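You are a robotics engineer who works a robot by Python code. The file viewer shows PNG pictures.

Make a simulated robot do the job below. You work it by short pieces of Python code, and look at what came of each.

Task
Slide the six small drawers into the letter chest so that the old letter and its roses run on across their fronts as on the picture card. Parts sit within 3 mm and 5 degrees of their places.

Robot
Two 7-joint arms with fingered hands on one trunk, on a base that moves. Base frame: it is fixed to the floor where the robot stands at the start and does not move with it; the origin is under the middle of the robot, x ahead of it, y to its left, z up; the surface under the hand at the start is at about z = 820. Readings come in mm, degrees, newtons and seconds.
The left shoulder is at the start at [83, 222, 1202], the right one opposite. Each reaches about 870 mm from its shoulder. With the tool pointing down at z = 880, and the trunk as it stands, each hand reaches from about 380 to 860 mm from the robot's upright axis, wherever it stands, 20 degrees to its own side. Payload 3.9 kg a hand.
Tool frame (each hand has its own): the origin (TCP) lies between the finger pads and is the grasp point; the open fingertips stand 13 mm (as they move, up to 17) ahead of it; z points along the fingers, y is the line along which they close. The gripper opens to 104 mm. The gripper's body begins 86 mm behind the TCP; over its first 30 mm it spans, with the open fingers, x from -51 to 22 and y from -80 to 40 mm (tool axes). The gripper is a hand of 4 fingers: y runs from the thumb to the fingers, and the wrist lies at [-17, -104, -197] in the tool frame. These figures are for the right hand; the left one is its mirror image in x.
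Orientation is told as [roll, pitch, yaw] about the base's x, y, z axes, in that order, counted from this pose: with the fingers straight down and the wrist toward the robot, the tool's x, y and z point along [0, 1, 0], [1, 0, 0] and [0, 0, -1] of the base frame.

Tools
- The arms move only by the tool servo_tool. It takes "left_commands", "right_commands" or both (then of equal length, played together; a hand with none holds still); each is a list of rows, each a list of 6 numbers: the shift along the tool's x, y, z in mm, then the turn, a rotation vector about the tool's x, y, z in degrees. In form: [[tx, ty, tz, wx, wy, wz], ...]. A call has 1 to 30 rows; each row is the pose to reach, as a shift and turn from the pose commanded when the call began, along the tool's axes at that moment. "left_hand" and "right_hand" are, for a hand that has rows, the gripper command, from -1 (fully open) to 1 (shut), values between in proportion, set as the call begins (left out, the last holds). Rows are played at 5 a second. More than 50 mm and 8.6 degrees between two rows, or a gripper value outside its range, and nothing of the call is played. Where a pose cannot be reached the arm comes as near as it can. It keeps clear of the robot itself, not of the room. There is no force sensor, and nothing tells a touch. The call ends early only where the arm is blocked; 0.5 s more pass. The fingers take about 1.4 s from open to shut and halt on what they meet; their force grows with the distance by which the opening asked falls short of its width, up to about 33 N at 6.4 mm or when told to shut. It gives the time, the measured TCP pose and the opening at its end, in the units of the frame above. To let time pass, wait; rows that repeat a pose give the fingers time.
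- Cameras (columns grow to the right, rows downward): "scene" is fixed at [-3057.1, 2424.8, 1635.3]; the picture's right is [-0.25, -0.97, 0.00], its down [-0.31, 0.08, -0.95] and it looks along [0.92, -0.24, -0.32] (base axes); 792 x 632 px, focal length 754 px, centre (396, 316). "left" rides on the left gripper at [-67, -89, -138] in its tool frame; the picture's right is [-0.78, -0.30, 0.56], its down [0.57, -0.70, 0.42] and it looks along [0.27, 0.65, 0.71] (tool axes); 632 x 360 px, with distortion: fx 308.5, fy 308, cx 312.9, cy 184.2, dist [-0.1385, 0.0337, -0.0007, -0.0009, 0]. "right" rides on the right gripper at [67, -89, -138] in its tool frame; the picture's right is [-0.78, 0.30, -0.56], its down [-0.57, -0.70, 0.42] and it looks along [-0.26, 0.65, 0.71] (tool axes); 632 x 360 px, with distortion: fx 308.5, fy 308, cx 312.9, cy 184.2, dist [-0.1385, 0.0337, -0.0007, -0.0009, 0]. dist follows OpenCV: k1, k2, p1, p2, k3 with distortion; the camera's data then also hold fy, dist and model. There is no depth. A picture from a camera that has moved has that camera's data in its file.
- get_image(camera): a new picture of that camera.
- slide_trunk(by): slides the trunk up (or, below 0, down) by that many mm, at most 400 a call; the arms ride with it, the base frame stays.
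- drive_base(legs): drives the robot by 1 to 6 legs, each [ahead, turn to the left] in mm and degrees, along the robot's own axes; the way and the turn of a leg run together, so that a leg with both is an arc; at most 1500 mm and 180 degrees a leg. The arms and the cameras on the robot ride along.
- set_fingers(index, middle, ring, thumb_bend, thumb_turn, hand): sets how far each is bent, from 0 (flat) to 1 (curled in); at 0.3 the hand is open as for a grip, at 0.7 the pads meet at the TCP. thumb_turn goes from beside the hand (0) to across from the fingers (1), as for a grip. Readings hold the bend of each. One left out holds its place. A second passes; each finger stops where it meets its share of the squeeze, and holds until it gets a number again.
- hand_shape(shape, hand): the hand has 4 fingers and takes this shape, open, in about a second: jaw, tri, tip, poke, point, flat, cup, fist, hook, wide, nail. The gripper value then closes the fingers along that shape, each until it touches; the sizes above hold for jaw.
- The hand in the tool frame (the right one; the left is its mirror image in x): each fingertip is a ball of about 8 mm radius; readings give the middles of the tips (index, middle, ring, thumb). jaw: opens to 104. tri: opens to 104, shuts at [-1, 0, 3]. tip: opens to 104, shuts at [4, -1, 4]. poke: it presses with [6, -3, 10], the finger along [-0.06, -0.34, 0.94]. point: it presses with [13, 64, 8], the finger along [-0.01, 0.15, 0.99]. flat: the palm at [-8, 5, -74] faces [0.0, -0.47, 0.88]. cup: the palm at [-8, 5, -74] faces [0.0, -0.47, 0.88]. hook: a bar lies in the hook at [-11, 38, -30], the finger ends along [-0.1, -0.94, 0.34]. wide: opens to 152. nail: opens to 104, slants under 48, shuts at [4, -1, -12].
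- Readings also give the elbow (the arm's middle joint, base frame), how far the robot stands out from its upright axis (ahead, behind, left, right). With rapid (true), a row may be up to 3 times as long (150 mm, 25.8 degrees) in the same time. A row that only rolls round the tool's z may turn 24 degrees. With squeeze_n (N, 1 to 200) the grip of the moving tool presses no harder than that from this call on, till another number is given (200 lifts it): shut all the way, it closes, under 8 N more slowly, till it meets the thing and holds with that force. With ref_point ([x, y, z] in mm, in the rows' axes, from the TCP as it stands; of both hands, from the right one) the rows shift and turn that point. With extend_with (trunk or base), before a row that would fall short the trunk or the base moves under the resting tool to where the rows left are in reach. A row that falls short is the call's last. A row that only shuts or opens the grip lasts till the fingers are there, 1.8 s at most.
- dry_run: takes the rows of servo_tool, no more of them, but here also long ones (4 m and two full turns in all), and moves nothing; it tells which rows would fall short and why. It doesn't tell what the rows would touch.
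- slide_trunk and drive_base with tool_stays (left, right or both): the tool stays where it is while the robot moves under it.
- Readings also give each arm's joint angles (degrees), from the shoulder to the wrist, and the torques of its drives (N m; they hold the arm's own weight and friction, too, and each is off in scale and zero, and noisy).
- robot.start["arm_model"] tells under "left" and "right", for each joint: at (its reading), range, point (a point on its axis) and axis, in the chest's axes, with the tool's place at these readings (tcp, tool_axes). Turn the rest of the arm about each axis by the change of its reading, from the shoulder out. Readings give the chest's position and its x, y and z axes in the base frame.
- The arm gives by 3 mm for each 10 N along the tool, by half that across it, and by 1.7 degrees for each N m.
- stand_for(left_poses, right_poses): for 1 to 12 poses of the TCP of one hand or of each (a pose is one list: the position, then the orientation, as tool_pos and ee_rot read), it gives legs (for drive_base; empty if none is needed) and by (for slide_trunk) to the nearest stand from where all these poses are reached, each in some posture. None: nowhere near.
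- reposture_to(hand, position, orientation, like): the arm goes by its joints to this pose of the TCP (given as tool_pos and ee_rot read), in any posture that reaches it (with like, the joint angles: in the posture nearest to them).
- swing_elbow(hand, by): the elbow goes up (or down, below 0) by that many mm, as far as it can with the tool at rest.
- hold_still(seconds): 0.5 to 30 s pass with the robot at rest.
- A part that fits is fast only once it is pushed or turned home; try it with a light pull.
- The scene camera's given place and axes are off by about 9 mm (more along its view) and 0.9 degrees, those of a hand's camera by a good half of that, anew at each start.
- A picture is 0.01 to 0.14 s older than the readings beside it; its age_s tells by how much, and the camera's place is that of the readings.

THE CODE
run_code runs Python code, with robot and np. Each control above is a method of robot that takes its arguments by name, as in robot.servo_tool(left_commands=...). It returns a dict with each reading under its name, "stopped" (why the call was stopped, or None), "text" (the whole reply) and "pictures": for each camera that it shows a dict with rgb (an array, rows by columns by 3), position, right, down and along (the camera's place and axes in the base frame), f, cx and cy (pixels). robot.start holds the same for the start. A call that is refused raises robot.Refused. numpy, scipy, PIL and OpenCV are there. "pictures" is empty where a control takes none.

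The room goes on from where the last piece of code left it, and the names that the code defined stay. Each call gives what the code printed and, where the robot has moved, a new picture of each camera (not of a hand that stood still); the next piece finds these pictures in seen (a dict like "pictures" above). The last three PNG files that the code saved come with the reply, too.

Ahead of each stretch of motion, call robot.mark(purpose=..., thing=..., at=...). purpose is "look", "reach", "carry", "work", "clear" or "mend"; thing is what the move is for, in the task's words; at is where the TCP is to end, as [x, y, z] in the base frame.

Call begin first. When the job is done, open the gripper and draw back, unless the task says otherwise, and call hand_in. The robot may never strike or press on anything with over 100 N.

Request:
begin()

```text
The code runs in /workdir/runs/start0.
time: 0.0
left_tool_pos: [493.6, 351.4, 1273.4]
left_ee_rot: [0.0, 0.0, 0.1]
left_finger_gap: 103.7
left_shape: jaw
left_bend: [0.3, 0.3, 0.3, 0.3, 0.98]
left_fingertips: [[-11.5, 59.0, 3.2], [11.1, 59.8, 4.1], [35.4, 60.0, 0.0], [-0.6, -59.5, 1.9]]
left_joint angles: [38.9, 88.0, 7.0, 116.9, 88.5, -99.3, 37.2]
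left_joint torques: [10.07, 9.5, 7.21, -0.89, -1.11, 0.6, 0.07]
left_elbow: [164.5, 499.3, 1234.4]
right_tool_pos: [600.7, -108.4, 1228.0]
right_ee_rot: [0.0, 0.1, 0.0]
right_finger_gap: 103.5
right_shape: jaw
right_bend: [0.3, 0.3, 0.3, 0.3, 0.98]
right_fingertips: [[12.6, 59.7, 3.0], [-10.8, 60.7, 3.8], [-35.0, 59.4, 0.6], [-0.3, -59.8, 0.7]]
right_joint angles: [85.7, 57.2, -42.9, 87.0, -111.0, 95.4, -137.8]
right_joint torques: [12.61, 3.27, 9.02, -2.62, 0.28, -0.5, -0.04]
right_elbow: [324.4, -377.6, 1268.9]
trunk travel left (down, up): [-650.0, 290.0]
robot x, y, heading: [-0.1, -3.4, 0.1]
stands out: [678.0, 235.0, 571.0, 457.0]
chest position: [0.6, -0.1, 1196.7]
chest axes: [[1.0, 0.0, -0.0002], [0.0, 1.0, -0.0001], [0.0002, 0.0001, 1.0]]
at 0 s; pictures: scene, right, left
```

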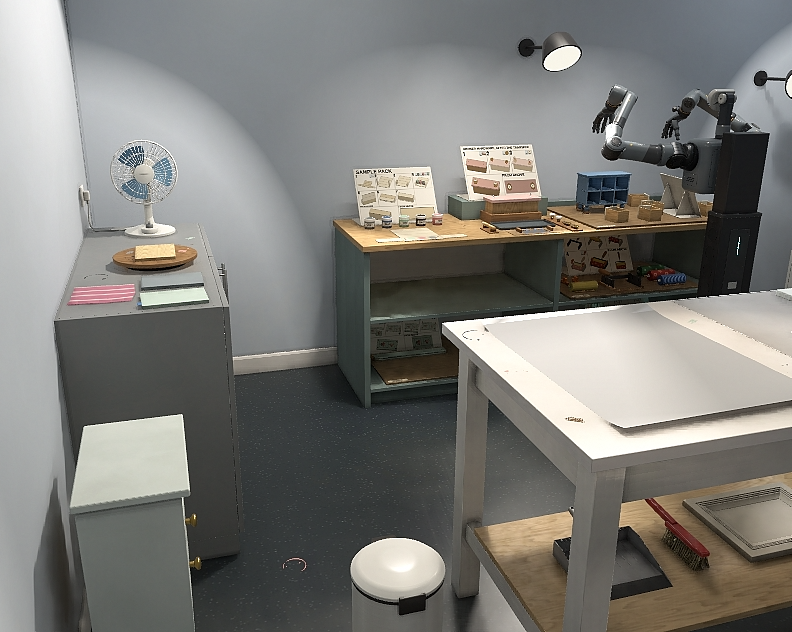

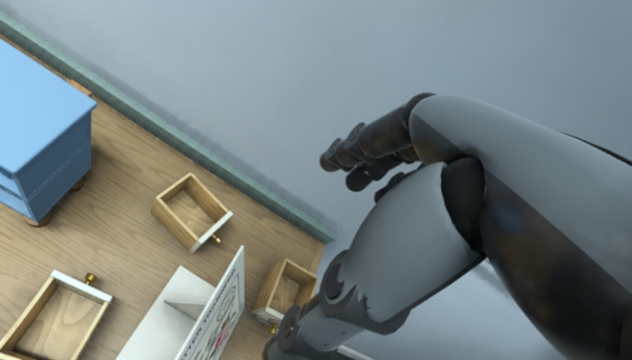

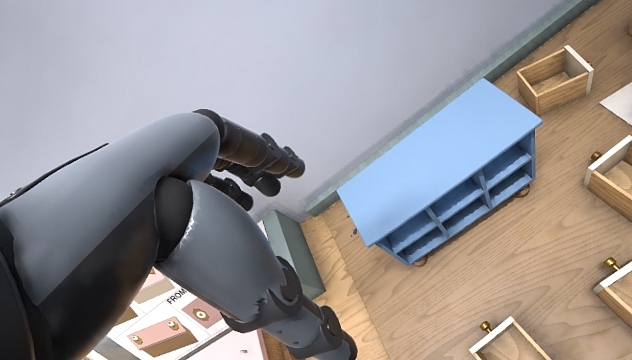

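```python
import numpy as np, cv2, json
from PIL import Image
s=robot.start
for k,v in s.items():
    if k not in('pictures','text'): print(k,v)
for c,p in s['pictures'].items():
    print(c,{k:(v if k!='rgb' else v.shape) for k,v in p.items()})
im=Image.fromarray(s['pictures']['scene']['rgb']).crop((530,130,760,260)).resize((1610,910),Image.LANCZOS); im.save('a.png')
Image.fromarray(s['pictures']['left']['rgb']).resize((1580,900),Image.LANCZOS).save('b.png')
Image.fromarray(s['pictures']['right']['rgb']).resize((1580,900),Image.LANCZOS).save('c.png')
```

```text
stopped None
time 0.0
left_tool_pos [493.6, 351.4, 1273.4]
left_ee_rot [0.0, 0.0, 0.1]
left_finger_gap 103.7
left_shape jaw
left_bend [0.3, 0.3, 0.3, 0.3, 0.98]
left_fingertips [[-11.5, 59.0, 3.2], [11.1, 59.8, 4.1], [35.4, 60.0, 0.0], [-0.6, -59.5, 1.9]]
left_joint angles [38.9, 88.0, 7.0, 116.9, 88.5, -99.3, 37.2]
left_joint torques [10.07, 9.5, 7.21, -0.89, -1.11, 0.6, 0.07]
left_elbow [164.5, 499.3, 1234.4]
right_tool_pos [600.7, -108.4, 1228.0]
right_ee_rot [0.0, 0.1, 0.0]
right_finger_gap 103.5
right_shape jaw
right_bend [0.3, 0.3, 0.3, 0.3, 0.98]
right_fingertips [[12.6, 59.7, 3.0], [-10.8, 60.7, 3.8], [-35.0, 59.4, 0.6], [-0.3, -59.8, 0.7]]
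right_joint angles [85.7, 57.2, -42.9, 87.0, -111.0, 95.4, -137.8]
right_joint torques [12.61, 3.27, 9.02, -2.62, 0.28, -0.5, -0.04]
right_elbow [324.4, -377.6, 1268.9]
trunk travel left (down, up) [-650.0, 290.0]
robot x, y, heading [-0.1, -3.4, 0.1]
stands out [678.0, 235.0, 571.0, 457.0]
chest position [0.6, -0.1, 1196.7]
chest axes [[1.0, 0.0, -0.0002], [0.0, 1.0, -0.0001], [0.0002, 0.0001, 1.0]]
arm_model {'left': {'at': [38.95, 88.03, 6.99, 116.89, 88.5, -99.31, 37.15], 'range': [[-66.0, 170.0], [-23.0, 147.0], [-147.0, 147.0], [2.0, 144.0], [-164.0, 164.0], [-115.0, 115.0], [-172.0, 172.0]], 'point': [[69.8, 153.4, 0.1], [82.7, 221.6, 4.5], [100.6, 306.4, 7.5], [163.2, 499.2, 35.4], [236.0, 457.9, 111.4], [388.6, 368.7, 273.4], [421.7, 368.7, 229.5]], 'axis': [[0.0001, -0.9553, -0.2956], [0.7776, -0.1858, 0.6007], [-0.2063, -0.9778, -0.0355], [0.6842, -0.1183, -0.7196], [-0.5306, 0.5962, -0.6025], [-0.4822, -0.7969, -0.364], [-0.6021, -0.0004, 0.7984]], 'slides': [False, False, False, False, False, False, False], 'tcp': [493.1, 352.0, 76.9], 'tool_axes': [[0.0, 1.0, 0.0005], [1.0, 0.0, 0.0003], [0.0003, 0.0005, -1.0]]}, 'right': {'at': [85.65, 57.23, -42.87, 86.97, -110.98, 95.41, -137.76], 'range': [[-66.0, 170.0], [-23.0, 147.0], [-147.0, 147.0], [2.0, 144.0], [-164.0, 164.0], [-115.0, 115.0], [-172.0, 172.0]], 'point': [[69.8, -153.6, 0.1], [90.3, -217.5, 18.2], [156.5, -272.3, 29.9], [325.6, -379.3, 72.5], [405.5, -326.2, 132.3], [495.7, -125.5, 227.7], [528.8, -125.4, 183.8]], 'axis': [[-0.0001, -0.9554, 0.2954], [-0.0756, -0.2946, -0.9526], [0.7633, -0.6318, 0.1348], [-0.4188, -0.325, 0.8479], [0.5316, 0.6693, 0.5191], [-0.5374, 0.7402, -0.4041], [0.6016, 0.0008, -0.7988]], 'slides': [False, False, False, False, False, False, False], 'tcp': [600.0, -108.5, 31.1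], 'tool_axes': [[-0.0006, 1.0, 0.0005], [1.0, 0.0006, -0.0002], [-0.0002, 0.0005, -1.0]]}}
scene {'position': array([-3057.1,  2424.8,  1635.3]), 'right': array([-0.2536, -0.9673,  0.    ]), 'down': array([-0.3127,  0.082 , -0.9463]), 'along': array([ 0.9154, -0.24  , -0.3233]), 'f': 754.3, 'cx': 396.0, 'cy': 316.0, 'age_s': 0.054, 'rgb': (632, 792, 3)}
right {'position': array([ 512.8,  -40.5, 1364.8]), 'right': array([ 0.297 , -0.7761,  0.5562]), 'down': array([-0.7021, -0.5723, -0.4236]), 'along': array([ 0.6471, -0.2648, -0.715 ]), 'f': 308.5, 'cx': 312.9, 'cy': 184.2, 'fy': 308.0, 'dist': array([-0.1385,  0.0337, -0.0007, -0.0009,  0.    ]), 'model': 'radial', 'age_s': 0.051, 'rgb': (360, 632, 3)}
left {'position': array([ 405.4,  284.7, 1413.1]), 'right': array([-0.2968, -0.7756, -0.5572]), 'down': array([-0.7007,  0.5732, -0.4246]), 'along': array([ 0.6487,  0.2645, -0.7136]), 'f': 308.5, 'cx': 312.9, 'cy': 184.2, 'fy': 308.0, 'dist': array([-0.1385,  0.0337, -0.0007, -0.0009,  0.    ]), 'model': 'radial', 'age_s': 0.052, 'rgb': (360, 632, 3)}
at 0 s; pictures: a.png, b.png, c.png
```

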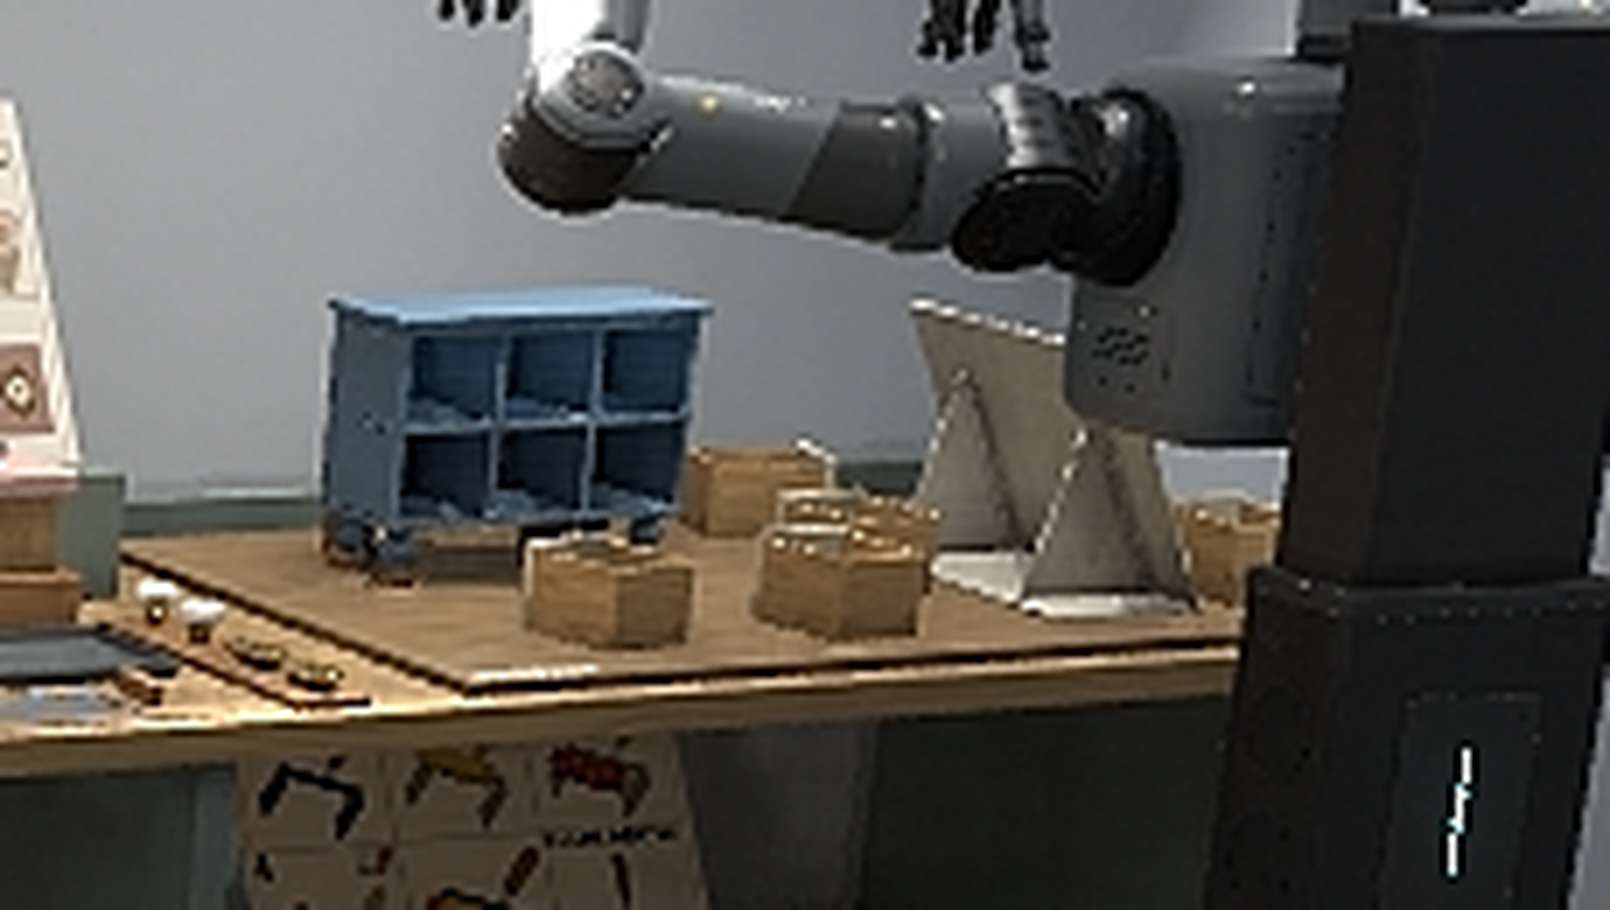

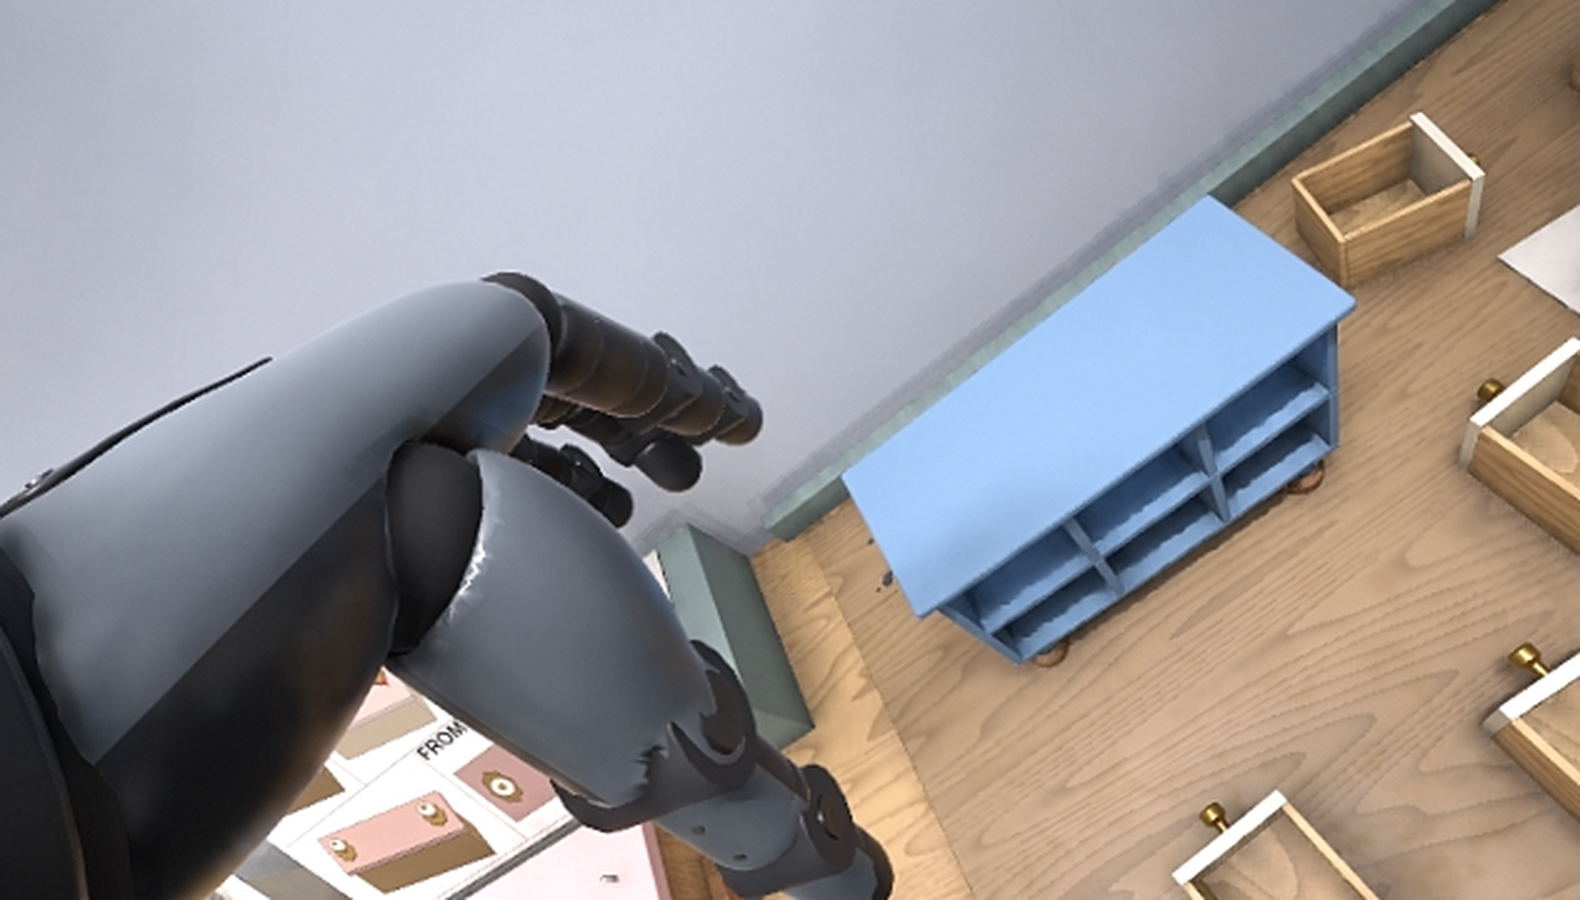

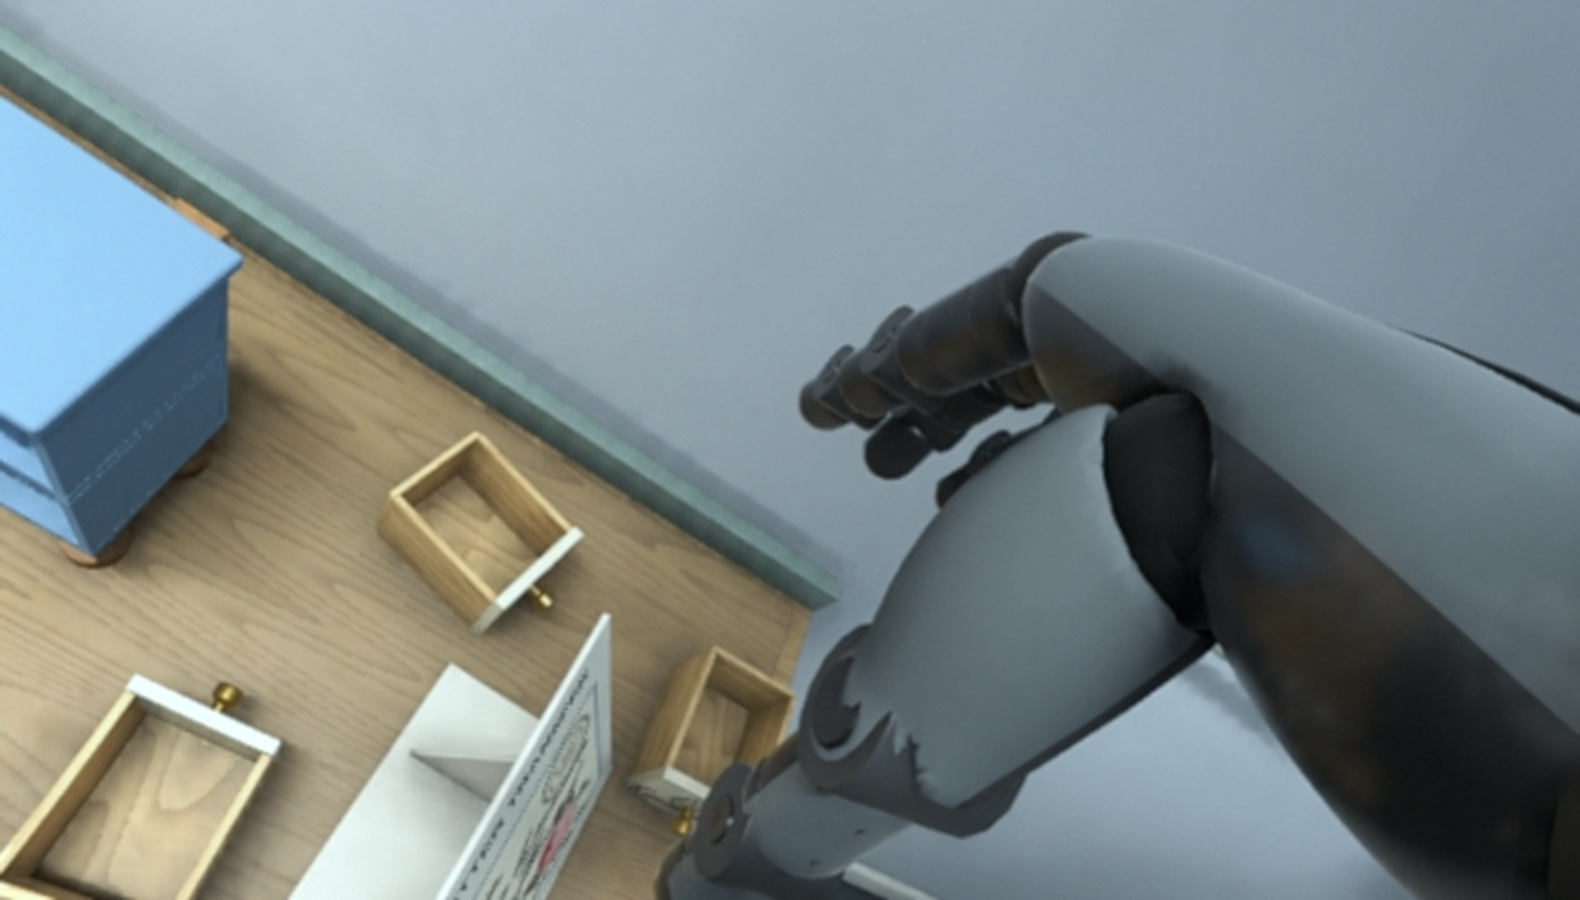

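```python
from scipy.spatial.transform import Rotation as Rot
from scipy.optimize import least_squares
import pickle
R0=np.array([[0,1,0],[1,0,0],[0,0,-1.]]).T
def rpy2R(r): return Rot.from_euler('xyz',r,degrees=True).as_matrix()@R0
def R2rpy(R): return Rot.from_matrix(R@R0.T).as_euler('xyz',degrees=True)
def Kof(p): return np.array([[p['f'],0,p['cx']],[0,p.get('fy',p['f']),p['cy']],[0,0,1.]])
def camR(p):
    M=np.array([p['right'],p['down'],p['along']],float).T
    U,_,V=np.linalg.svd(M); return U@V
def ray(p,uv):
    uv=np.array(uv,float).reshape(-1,1,2)
    n=cv2.undistortPointsIter(uv,Kof(p),np.array(p.get('dist',np.zeros(5)),float),None,None,(3,50,1e-9)).reshape(-1,2)
    d=np.c_[n,np.ones(len(n))]@camR(p).T
    d/=np.linalg.norm(d,axis=1)[:,None]
    return d if len(d)>1 else d[0]
def proj(p,X):
    X=np.array(X,float); one=X.ndim==1; X=X.reshape(-1,3)
    c=(X-p['position'])@camR(p)
    x=c[:,0]/c[:,2];y=c[:,1]/c[:,2]
    k=np.array(p.get('dist',np.zeros(5)),float); r2=x*x+y*y
    g=1+k[0]*r2+k[1]*r2*r2
    xd=x*g+2*k[2]*x*y+k[3]*(r2+2*x*x); yd=y*g+k[2]*(r2+2*y*y)+2*k[3]*x*y
    o=np.c_[p['f']*xd+p['cx'],p.get('fy',p['f'])*yd+p['cy']]
    o[c[:,2]<=0]=-1e4
    return o[0] if one else o
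def onz(p,uv,z):
    d=ray(p,uv); return p['position']+d*((z-p['position'][2])/d[2])
def tri(obs):
    A=np.zeros((3,3));b=np.zeros(3)
    for p,uv in obs:
        d=ray(p,uv);M=np.eye(3)-np.outer(d,d);A+=M;b+=M@p['position']
    X=np.linalg.solve(A,b)
    return X,[round(float(np.linalg.norm(proj(p,X)-np.array(uv))),1) for p,uv in obs]
def up(u,v,k=2.5,o=(0,0)): return ((u+.5)/k-.5+o[0],(v+.5)/k-.5+o[1])
np.set_printoptions(precision=1,suppress=True,linewidth=160)
P0=dict(robot.start['pictures']);L=P0['left'];Rr=P0['right'];S=P0['scene']
def T(l,r): 
    print(tri([(L,up(*l)),(Rr,up(*r))]))
print('chest top right back');T((1209,195),(243,260))
print('top right front');T((1356,301),(35,432))
print('bottom right front');T((1337,447),(94,557))
print('drawer A');T((1293,179),(476,432));T((1343,238),(389,494));T((1419,113),(584,534));T((1485,173),(500,606))
print('card base');T((1498,258),(451,663))
print('drawer B');T((1470,419),(136,675));T((1576,339),(282,741))
for u in [(843,473),(919,617),(1209,195),(1356,301)]: print(onz(L,up(*u),1010))
```

```text
chest top right back
(array([ 713.2,  114.9, 1038.9]), [0.8, 1.0])
top right front
(array([ 601.8,  112. , 1039.4]), [1.3, 1.8])
bottom right front
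(array([608.7, 119. , 872.7]), [1.4, 1.7])
drawer A
(array([798.1,  -2.8, 891. ]), [0.8, 0.8])
(array([724.4,  15.2, 895.8]), [1.2, 1.4])
(array([ 779.8, -102.2,  889. ]), [0.7, 0.7])
(array([700. , -79. , 897.9]), [0.8, 0.8])
card base
(array([676.2, -77.2, 826.6]), [1.0, 1.0])
drawer B
(array([567.7,  57.3, 894.6]), [1.8, 2.0])
(array([574.3, -19.9, 893. ]), [1.0, 1.0])
[ 730.   397.1 1010. ]
[ 608.1  393.7 1010. ]
[ 738.6  101.7 1010. ]
[ 619.1   98.6 1010. ]
at 0 s; pictures: none, as the robot has not moved
```

```python
def ortho(p,z,xr,yr,k=1.5,grid=50):
    xs=np.arange(xr[1],xr[0],-1/k);ys=np.arange(yr[1],yr[0],-1/k)
    Y,X=np.meshgrid(ys,xs)
    P=np.c_[X.ravel(),Y.ravel(),np.full(X.size,z)]
    uv=proj(p,P).astype(np.float32)
    c=(P-p['position'])@camR(p); bad=(np.hypot(c[:,0],c[:,1])>1.8*c[:,2]); uv[bad]=-100
    im=cv2.remap(p['rgb'],uv[:,0].reshape(X.shape),uv[:,1].reshape(X.shape),cv2.INTER_CUBIC).copy()
    if grid:
        for x in range(int(np.ceil(xr[0]/grid))*grid,int(xr[1]),grid):
            r=int((xr[1]-x)*k);cv2.line(im,(0,r),(12,r),(255,0,0),1);cv2.putText(im,str(x),(14,r+4),0,.45,(255,0,0),1)
            for y in range(int(np.ceil(yr[0]/grid))*grid,int(yr[1]),grid):
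                cv2.drawMarker(im,(int((yr[1]-y)*k),r),(255,0,0),cv2.MARKER_CROSS,6)
        for y in range(int(np.ceil(yr[0]/grid))*grid,int(yr[1]),grid):
            c=int((yr[1]-y)*k);cv2.putText(im,str(y),(c-14,14),0,.45,(255,0,0),1)
    return im
def save(im,n): Image.fromarray(im).save(n)
save(ortho(L,893,(300,900),(-450,500)),'a.png')
save(ortho(Rr,893,(300,900),(-450,500)),'b.png')
for u in [(843,473),(919,617),(1209,195),(1356,301)]: print(onz(L,up(*u),1039))
print('card',[onz(Rr,up(*u),826) for u in[(451,663),(292,899)]])
sc=lambda u,v: up(u,v,7,(530,130))
for u in [(525,625),(620,648),(690,640),(752,615),(840,640),(918,635),(470,690),(120,548),(1185,605),(1025,612),(915,575),(1230,605)]: print(u,onz(S,sc(*u),826))
print(proj(S,[601.8,112,1039.4]),sc(712,305), proj(S,[608.7,119,872.7]),sc(678,508))
```

```text
[ 706.7  389.  1039. ]
[ 593.5  385.9 1039. ]
[ 714.6  114.9 1039. ]
[ 603.8  112.  1039. ]
card [array([674.7, -77.6, 826. ]), array([511.2, -71.5, 826. ])]
(525, 625) [501.  343.3 826. ]
(620, 648) [406.3 318.  826. ]
(690, 640) [419.2 251.8 826. ]
(752, 615) [491.1 155.4 826. ]
(840, 640) [390.6 142.9 826. ]
(918, 635) [392.1  75.6 826. ]
(470, 690) [301.9 499.3 826. ]
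(120, 548) [866.3 505.1 826. ]
(1185, 605) [ 440.6 -190.3  826. ]
(1025, 612) [448.1 -54.2 826. ]
(915, 575) [600.3 -57.3 826. ]
(1230, 605) [ 431.8 -224.   826. ]
[637.1 174.2] (631.2857142857143, 173.14285714285714) [632.1 204.6] (626.4285714285714, 202.14285714285714)
at 0 s; pictures: a.png, b.png
```

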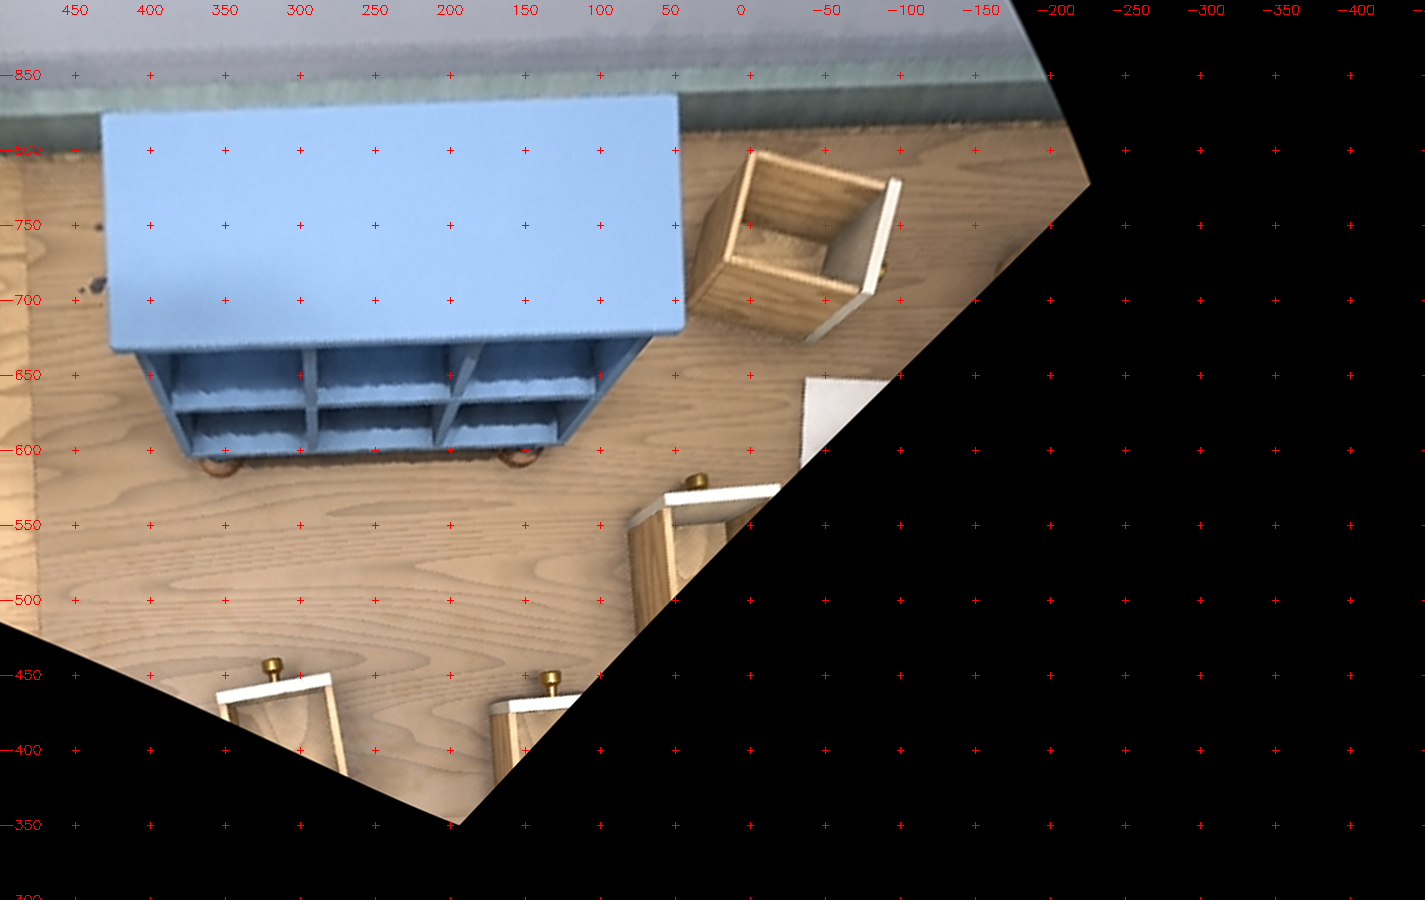

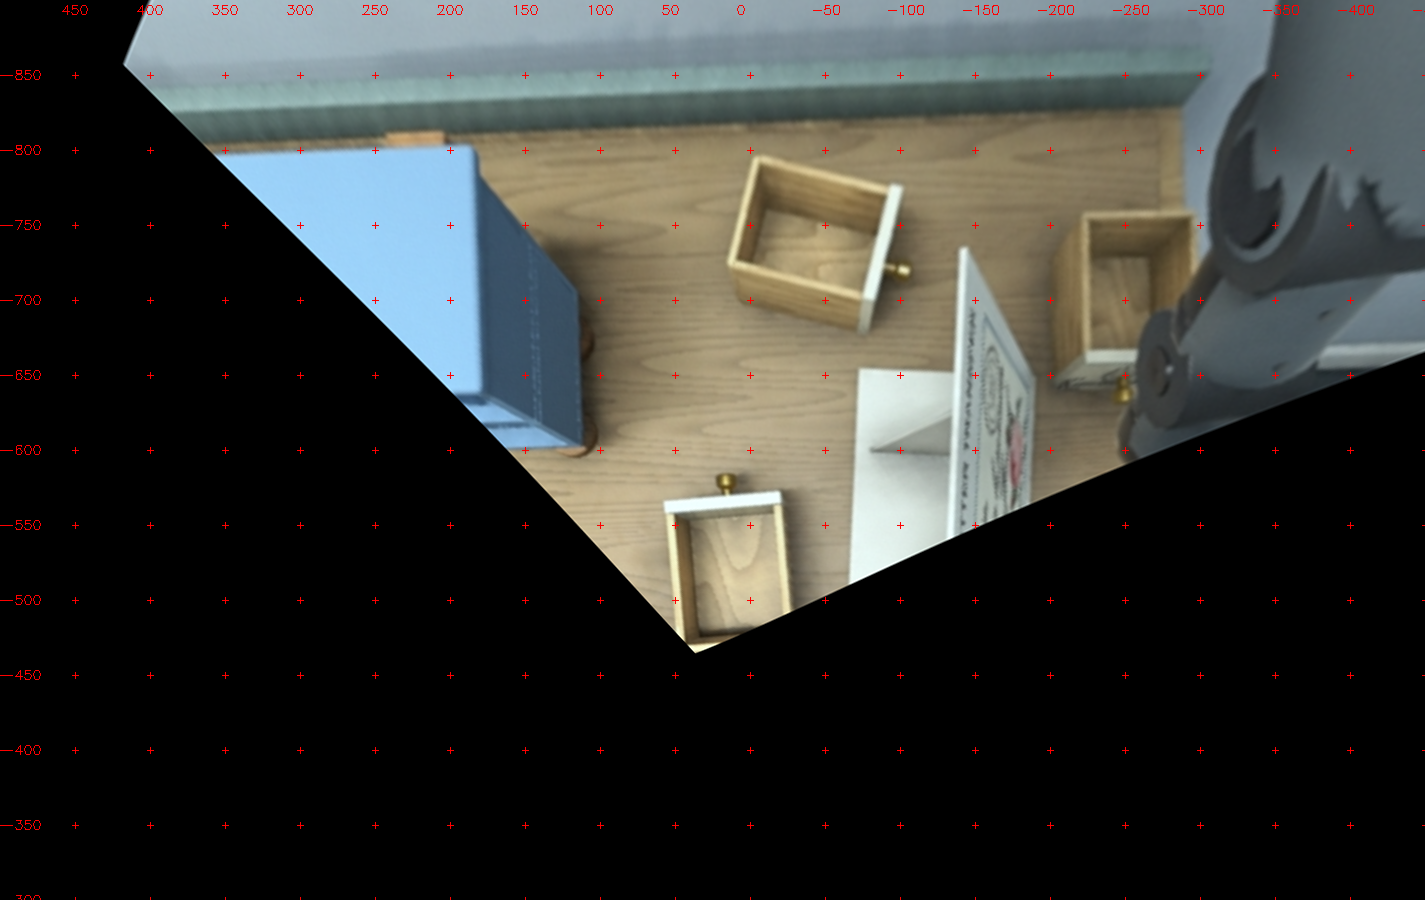

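```python
AM=robot.start['arm_model']
def fk(h,q,full=False):
    m=AM[h]; R=np.eye(3); t=np.zeros(3); pts=[];axs=[]
    for i in range(7):
        p=np.array(m['point'][i]);a=np.array(m['axis'][i]);a=a/np.linalg.norm(a)
        pts.append(R@p+t);axs.append(R@a)
        Ri=Rot.from_rotvec(a*np.radians(q[i]-m['at'][i])).as_matrix()
        t=R@(p-Ri@p)+t; R=R@Ri
    P=R@np.array(m['tcp'])+t; Rt=R@np.array(m['tool_axes']).T
    return (P,Rt,np.array(pts),np.array(axs)) if full else (P,Rt)
CH=np.array([0.6,-0.1,1196.7])
def ik(h,P,R,q0,ch=None,it=60,mid=0.0):
    ch=CH if ch is None else ch
    rg=np.array(AM[h]['range']);q=np.array(q0,float);Pt=np.array(P)-ch
    for k in range(it):
        p,r,pts,ax=fk(h,q,True)
        e=np.r_[(Pt-p)/200,Rot.from_matrix(R@r.T).as_rotvec()]
        J=np.vstack([np.cross(ax,p-pts).T/200,ax.T])
        u=(q-rg.mean(1))/((rg[:,1]-rg[:,0])/2)
        w=np.ones(7)
        Ji=J.T@np.linalg.inv(J@J.T+1e-3*np.eye(6))
        dq=Ji@e+(np.eye(7)-Ji@J)@(-mid*u**5)
        n=np.abs(dq).max()
        if n>0.3:dq*=0.3/n
        q=np.clip(q+np.degrees(dq),rg[:,0]+1,rg[:,1]-1)
        if n<2e-4:break
    p,r=fk(h,q)
    return q,np.linalg.norm(Pt-p),np.degrees(np.linalg.norm(Rot.from_matrix(R@r.T).as_rotvec()))
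def allik(h,P,R,ch=None,n=14):
    rg=np.array(AM[h]['range']);rs=np.random.RandomState(0);out=[]
    for i in range(n):
        q,ep,er=ik(h,P,R,rg[:,0]+(rg[:,1]-rg[:,0])*(0.15+0.7*rs.rand(7)),ch,it=80,mid=0.15)
        if ep<2 and er<1 and not any(np.abs(q-o).max()<25 for o in out): out.append(q)
    return out
def gR(h,head,th,cfg):
    # head: direction from the drawer's front to its back (deg); th: lean of tool z toward the back; cfg 'ring'/'index': finger nearest the back
    a=np.array([np.cos(np.radians(head)),np.sin(np.radians(head)),0]);Z=np.array([0,0,1.]);t=np.radians(th)
    z=a*np.sin(t)-Z*np.cos(t); fw=a*np.cos(t)+Z*np.sin(t)
    sg=(1 if cfg=='index' else -1)*(1 if h=='right' else -1)
    x=sg*fw; y=np.cross(z,x); return np.c_[x,y,z]
import time
t0=time.time()
for h,cfg in [('right','ring'),('right','index'),('left','ring'),('left','index')]:
    for nm,P,hd in [('slot',(570,250,915),2),('D',(420,312,870),190),('C',(410,122,870),184),('B',(545,15,870),184)]:
        R=gR(h,hd,30,cfg)
        print(h,cfg,nm,R2rpy(R))
        for q in allik(h,P,R,n=6): print('     ',q.round(),(fk(h,q,True)[2][3]+CH).round())
print(time.time()-t0)
```

```text
right ring slot [-30.   0.  92.]
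      [ 111.    7. -128.   73.    9.   -1.   85.] [ 357. -119. 1282.]
      [ 63.   6. -67.  79.  40. -50. -17.] [ 342. -175. 1072.]
right ring D [-30.  -0. -80.]
right ring C [-30.   0. -86.]
      [  94.  -12.  -97.   50.  115. -113.  153.] [ 329.  -55. 1181.]
right ring B [-30.   0. -86.]
right index slot [ 30.   0. -88.]
right index D [ 30.   0. 100.]
right index C [30.  0. 94.]
      [  81.   27. -104.   72.  -27.   52.  122.] [ 376. -251. 1171.]
      [ 51.  20. -55.  88.  94. -77. -20.] [ 322. -259. 1038.]
right index B [30.  0. 94.]
      [ 74.  20. -95.  32. -32.  82. 107.] [ 368. -229. 1127.]
      [ 89. -21. 126.  52. 111. 104.  77.] [ 332.  -70. 1148.]
      [ 64.  19. -52.  53. 106. -88. -46.] [ 357. -240. 1098.]
left ring slot [ 30.   0. -88.]
      [-62. 146.  23. 106.  48.  23.   5.] [ 232.  410. 1333.]
      [ 61.  88. -88. 100. -34.  27.  64.] [ 197.  489. 1228.]
      [ 15.  67. -20. 115.  86. -53. -68.] [ 154.  480. 1087.]
left ring D [ 30.   0. 100.]
      [  87.   63. -112.   88.  -85.  100.  -54.] [ 310.  405. 1248.]
left ring C [30.  0. 94.]
      [  95.   35. -115.   82.  -69.   99.  -41.] [ 375.  273. 1247.]
left ring B [30.  0. 94.]
left index slot [-30.   0.  92.]
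      [ 12.  -6. -13. 103. -47. -97. 105.] [157. 184. 921.]
      [  21.   31.  -36.  110.  -10. -113.  135.] [204. 347. 968.]
      [ 10. -10.   2. 119. 132.  94. -97.] [147. 170. 921.]
      [  96.   60. -110.  104. -121.   84.   -8.] [ 323.  379. 1283.]
left index D [-30.  -0. -80.]
      [ 54.  81. -87.  79. -36.  77.  97.] [ 212.  483. 1192.]
      [ 97.   3. 138.  96.  81. 105.  31.] [ 377.  164. 1213.]
      [ 21.  69. -26.  95. 117. -91. -51.] [ 172.  481. 1105.]
left index C [-30.   0. -86.]
      [ 64.  66. -93.  91. -40.  61. 114.] [ 279.  437. 1178.]
      [ 32.  56. -40. 108. 108. -80. -32.] [ 228.  436. 1068.]
left index B [-30.   0. -86.]
      [ 72.  32. -94.  46. -32.  74. 112.] [ 363.  286. 1138.]
      [ 94. -22. 133.  65. 109. 102.  74.] [ 331.   61. 1165.]
      [ 57.  27. -49.  65. 105. -84. -38.] [ 341.  289. 1081.]
10.47472882270813
at 0 s; pictures: none, as the robot has not moved
```

```python
from scipy.spatial.transform import Slerp, RotationSpline
from scipy.interpolate import CubicSpline, PchipInterpolator
print('card bottom far',onz(Rr,up(611,770),828))
# scene correction (pixel offset from the chest corners)
S2=dict(S);S2['cx']=S['cx']-5.7;S2['cy']=S['cy']-1.8
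print('card top far',tri([(Rr,up(607,613)),(S2,sc(915,300))]))
for u in [(525,625),(620,648),(690,640),(752,615),(840,640),(918,635),(470,690),(1185,605),(1025,612),(1230,605),(1190,595),(1245,665)]: print(u,onz(S2,sc(*u),826))
ST={'last':robot.start}
CMD={h:(np.array(robot.start[h+'_tool_pos']),rpy2R(robot.start[h+'_ee_rot'])) for h in('left','right')}
def meas(h): r=ST['last'];return np.array(r[h+'_tool_pos']),rpy2R(r[h+'_ee_rot'])
def path(h,wps,v=40,w=7.5,ease=True,start=None,n=None):
    P0_,R0_=start or CMD[h]
    Ps=[P0_]+[np.array(p,float) for p,r in wps];Rs=[R0_]+[r for p,r in wps]
    d=[max(np.linalg.norm(Ps[i+1]-Ps[i])/v,np.degrees(Rot.from_matrix(Rs[i].T@Rs[i+1]).magnitude())/w,1e-3) for i in range(len(wps))]
    t=np.r_[0,np.cumsum(d)]
    fp=PchipInterpolator(t,np.array(Ps)) if len(wps)>1 else (lambda s:Ps[0]+np.outer(np.array(s)/t[-1],Ps[1]-Ps[0]))
    fr=RotationSpline(t,Rot.from_matrix(np.array(Rs))) if len(wps)>1 else Slerp(t,Rot.from_matrix(np.array(Rs)))
    s=np.linspace(0,t[-1],400);pp=fp(s);rr=fr(s)
    ds=np.maximum(np.linalg.norm(np.diff(pp,axis=0),axis=1)/v,np.degrees((rr[:-1].inv()*rr[1:]).magnitude())/w)+1e-9
    c=np.r_[0,np.cumsum(ds)];Lg=c[-1]
    if n is None: n=max(1,int(np.ceil(Lg+(1.5 if ease and Lg>1 else 0))))
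    sp=np.ones(n)
    if ease and n>=4: sp[0]=.5;sp[-1]=.3;sp[-2]=.7
    u=np.cumsum(sp)/sp.sum()*Lg
    si=np.clip(np.interp(u,c,s),0,t[-1])
    return list(zip(fp(si),fr(si).as_matrix()))
def rows(h,poses,start=None):
    P,R=start or CMD[h]
    return [list(map(float,np.r_[R.T@(p-P),np.degrees(Rot.from_matrix(R.T@r).as_rotvec())])) for p,r in poses]
def show(r,hs=('left','right')):
    print('t',r.get('time'),'stopped',r.get('stopped'))
    for h in hs: print(' ',h,r[h+'_tool_pos'],r[h+'_ee_rot'],'gap',r[h+'_finger_gap'],'q',r[h+'_joint angles'],'elb',r[h+'_elbow'],'err',np.array(r[h+'_tool_pos'])-CMD[h][0])
def play(left=None,right=None,lg=None,rg=None,**kw):
    pl={'left':left,'right':right};pl={h:list(p) for h,p in pl.items() if p is not None}
    n=max(len(p) for p in pl.values())
    for h in pl: pl[h]+= [pl[h][-1]]*(n-len(pl[h]))
    for i in range(0,n,30):
        a=dict(kw)
        for h in pl:
            a[h+'_commands']=rows(h,pl[h][i:i+30])
            g=lg if h=='left' else rg
            if g is not None and i==0:a[h+'_hand']=float(g)
        r=robot.servo_tool(**a);ST['last']=r
        for h in pl: CMD[h]=pl[h][min(i+29,n-1)]
        if r['stopped']:
            print(r['text'])
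            for h in pl: CMD[h]=meas(h)
            break
    show(r,pl.keys());return r
def dry(left=None,right=None):
    a={}
    for h,p in(('left',left),('right',right)):
        if p is not None:
            if len(p)>30: p=[p[int(round(i))] for i in np.linspace(0,len(p)-1,30)]
            a[h+'_commands']=rows(h,p)
    r=robot.dry_run(**a);print(r['text']);return r
CAMT={}
for h in('left','right'):
    P,R=meas(h);p=P0[h];CAMT[h]=(R.T@(p['position']-P),R.T@camR(p));print(h,CAMT[h][0]);print(np.round(CAMT[h][1],3).tolist())
def vcam(h,P,R):
    p=dict(P0[h]);p['position']=np.array(P)+R@CAMT[h][0];M=R@CAMT[h][1];p['right'],p['down'],p['along']=M.T;return p
Pv=np.array([600,-270,1050.]);Rv=gR('right',15,45,'ring');c=vcam('right',Pv,Rv);print(c['position'])
print(proj(c,[[670,-130,985],[480,-125,985],[670,-200,828],[480,-195,828],[660,-258,860],[430,-260,860],[700,-90,860]]))
pp=path('right',[(Pv,Rv)]);print(len(pp));r=dry(right=pp);print(r.keys())
```

```text
card bottom far [ 665.1 -210.9  828. ]
card top far (array([ 674.4, -115.3, 1021.2]), [0.9, 0.2])
(525, 625) [451.  338.2 826. ]
(620, 648) [358.3 313.2 826. ]
(690, 640) [370.7 247.7 826. ]
(752, 615) [440.8 152.3 826. ]
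(840, 640) [342.4 139.9 826. ]
(918, 635) [343.7  73.4 826. ]
(470, 690) [256.6 492.7 826. ]
(1185, 605) [ 390.4 -189.5  826. ]
(1025, 612) [398.1 -55.  826. ]
(1230, 605) [ 381.6 -222.9  826. ]
(1190, 595) [ 423.  -217.5  826. ]
(1245, 665) [189.8 -94.8 826. ]
left [ -66.5  -88.3 -139.7]
[[-0.775, 0.574, 0.263], [-0.298, -0.7, 0.649], [0.557, 0.425, 0.714]]
right [  67.9  -88.1 -136.6]
[[-0.776, -0.572, -0.265], [0.296, -0.701, 0.648], [-0.557, 0.425, 0.714]]
[ 483.1 -392.6 1098.6]
[[305.9 201.7]
 [289.1  10.9]
 [154.3 217.5]
 [ 93.8  36.6]
 [132.6 249.5]
 [ -3.9 -48.2]
 [234.  193. ]]
17
right hand would fall short: row 6, 7, 8, 9, 10, 11, 12, 13, 14, 15, 16, 17 (row 6: joint 7 at its end (1 is at the shoulder); short by 6.0 mm and 3.0 degrees; another posture of the arm reaches the last pose; with extend_with the robot looks for a place from which the rows are in reach)
right fingertips at the last pose, as now bent (base frame): [[578.0, -215.0, 1040.0], [595.0, -209.0, 1055.0], [608.0, -207.0, 1075.0], [616.0, -328.0, 1049.0]]
dict_keys(['stopped', 'text', 'right hand would fall short', 'right fingertips at the last pose, as now bent (base frame)', 'pictures'])
at 0 s; pictures: scene
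```

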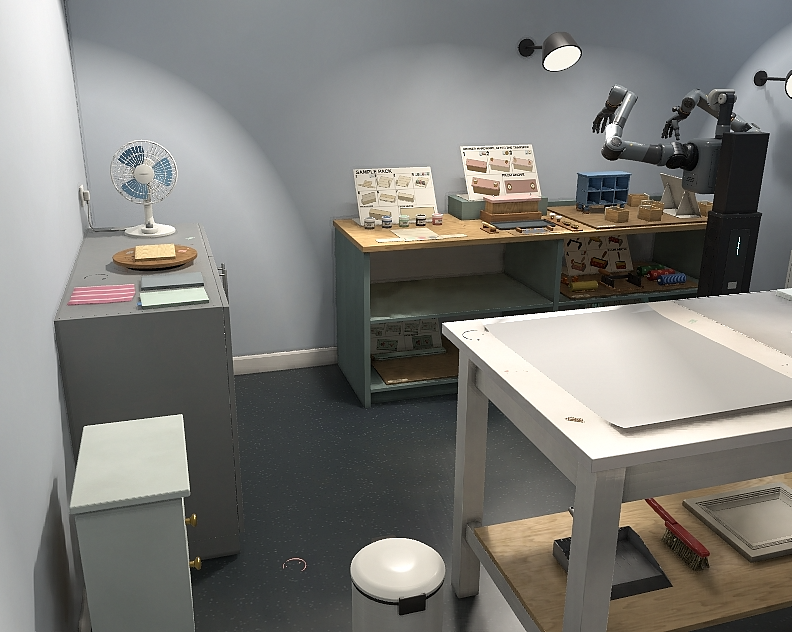

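```python
_AX={h:np.array(AM[h]['axis'])/np.linalg.norm(AM[h]['axis'],axis=1)[:,None] for h in AM}
_PT={h:np.array(AM[h]['point']) for h in AM}
def skew(a): return np.array([[0,-a[2],a[1]],[a[2],0,-a[0]],[-a[1],a[0],0]])
_K={h:[skew(a) for a in _AX[h]] for h in AM};_K2={h:[k@k for k in _K[h]] for h in AM};I3=np.eye(3)
_TA={h:Rot.from_matrix(np.array(AM[h]['tool_axes']).T).as_matrix() for h in AM}
def fk(h,q,full=False):
    R=I3;t=np.zeros(3);pts=np.empty((7,3));axs=np.empty((7,3));a=np.radians(np.array(q)-AM[h]['at']);sn=np.sin(a);cs=1-np.cos(a)
    for i in range(7):
        p=_PT[h][i];pts[i]=R@p+t;axs[i]=R@_AX[h][i]
        R=R@(I3+sn[i]*_K[h][i]+cs[i]*_K2[h][i]);t=pts[i]-R@p
    P=R@AM[h]['tcp']+t;Rt=R@_TA[h]
    return (P,Rt,pts,axs) if full else (P,Rt)
def lookpose(h,campos,az,el,roll=0):
    # image right = world up (right hand) / world down (left hand), turned by roll about the view axis
    a=np.array([np.cos(np.radians(el))*np.cos(np.radians(az)),np.cos(np.radians(el))*np.sin(np.radians(az)),np.sin(np.radians(el))])
    u=np.array([0,0,1.])-a*a[2];u/=np.linalg.norm(u)
    r=u if h=='right' else -u
    r=Rot.from_rotvec(a*np.radians(roll)).apply(r)
    M=np.c_[r,np.cross(a,r),a];R=M@CAMT[h][1].T
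    return np.array(campos)-R@CAMT[h][0],R
Pv,Rv=lookpose('right',(500,-440,1100),80,-13,0);print(Pv,R2rpy(Rv));c=vcam('right',Pv,Rv)
print(proj(c,[[674,-115,1021],[400,-108,1021],[665,-211,828],[400,-204,828],[660,-258,860],[430,-260,860],[700,-90,860]]))
qs=allik('right',Pv,Rv,n=25)
q0=np.array(robot.start['right_joint angles'])
HP={'right':np.array([[0,0,0],[12,60,10],[-35,60,10],[0,-60,10],[67,-89,-138],[-17,-104,-197]],float)};HP['left']=HP['right']*[-1,1,1]
for q in qs:
    print(q.round(),'elbow',(fk('right',q,True)[2][3]+CH).round(),'travel',np.abs(q-q0).round())
    tr=[]
    for s_ in np.linspace(0,1,9):
        p,r=fk('right',q0+(q-q0)*s_);tr.append(p+CH)
    print('    ',[tuple(int(x) for x in t) for t in tr])
```

```text
[ 563.9 -279.8 1063.8] [-44.7  -8.2 125.1]
[[314.4 281.3]
 [306.   38.2]
 [119.9 297.7]
 [ 89.4  40.5]
 [106.4 322.6]
 [ 60.2  55.6]
 [207.9 280.2]]
[ 41.  83. -46.  81. -28.  77.  36.] elbow [ 189. -492. 1190.] travel [ 45.  26.   3.   6.  83.  19. 174.]
     [(600, -108, 1227), (592, -108, 1194), (587, -113, 1171), (587, -126, 1154), (590, -148, 1137), (591, -177, 1118), (587, -211, 1098), (578, -246, 1078), (563, -279, 1063)]
[ 66.  91. -82.  85. -12.  72.  26.] elbow [ 191. -489. 1249.] travel [ 20.  34.  40.   2.  99.  23. 164.]
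     [(600, -108, 1227), (585, -105, 1192), (575, -106, 1166), (569, -115, 1147), (570, -133, 1131), (573, -160, 1114), (574, -195, 1097), (571, -236, 1079), (563, -279, 1063)]
[  26.   59.    4.   95.  120.  -92. -109.] elbow [ 199. -461. 1084.] travel [ 60.   2.  46.   8. 231. 187.  29.]
     [(600, -108, 1227), (553, -2, 1284), (527, 11, 1417), (569, -86, 1536), (665, -241, 1546), (752, -361, 1429), (768, -389, 1252), (696, -339, 1112), (563, -279, 1063)]
[-57. 142.  19.  83.  26.  75.   3.] elbow [ 214. -421. 1341.] travel [143.  85.  62.   4. 137.  20. 141.]
     [(600, -108, 1227), (580, -176, 1171), (555, -244, 1146), (531, -307, 1143), (515, -354, 1153), (513, -375, 1165), (527, -368, 1161), (548, -334, 1128), (563, -279, 1063)]
at 0 s; pictures: none, as the robot has not moved
```

```python
q=qs[0]
for s_ in np.linspace(0,1,11):
    p,r=fk('right',q0+(q-q0)*s_);X=HP['right']@r.T+p+CH;print(X[X[:,2].argmin()].round(),end=' ')
robot.mark(purpose='look',thing='picture card',at=[float(x) for x in Pv])
r=robot.reposture_to(hand='right',position=[float(x) for x in Pv],orientation=[float(x) for x in R2rpy(Rv)],like=[float(x) for x in q]);ST['last']=r;CMD['right']=(Pv,Rv);show(r)
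PICS={'L0':L,'R0':Rr}
def snap(h,name):
    r=robot.get_image(camera=h);p=dict(r['pictures'][h]);P,R=meas(h);p['tcp']=P;p['R']=R;p['hand']=h;PICS[name]=p;return p
def big(p,n,k=2.5,box=None):
    im=Image.fromarray(p['rgb'] if isinstance(p,dict) else p)
    if box: im=im.crop(box)
    im.resize((int(im.width*k),int(im.height*k)),Image.LANCZOS).save(n)
p=snap('right','R1');big(p,'a.png')
```

```text
[ 540. -108. 1218.] [ 641. -151. 1172.] [ 618. -156. 1135.] [ 593. -157. 1107.] [ 571. -157. 1088.] [ 599. -165. 1078.] [ 580. -180. 1062.] [ 561. -192. 1052.] [ 545. -204. 1048.] [ 533. -216. 1050.] [ 603. -324. 1048.] t 3.7 stopped None
  left [493.6, 351.3, 1273.3] [0.0, 0.0, 0.1] gap 103.7 q [38.9, 88.1, 6.9, 116.9, 88.5, -99.2, 37.1] elb [165.3, 499.8, 1229.8] err [ 0.  -0.1 -0.1]
  right [564.8, -279.5, 1063.3] [-44.8, -8.2, 125.0] gap 103.7 q [41.0, 83.2, -46.6, 80.9, -27.5, 76.4, 35.8] elb [189.7, -493.7, 1192.7] err [ 0.9  0.3 -0.5]
at 4 s; pictures: scene, right, a.png
```

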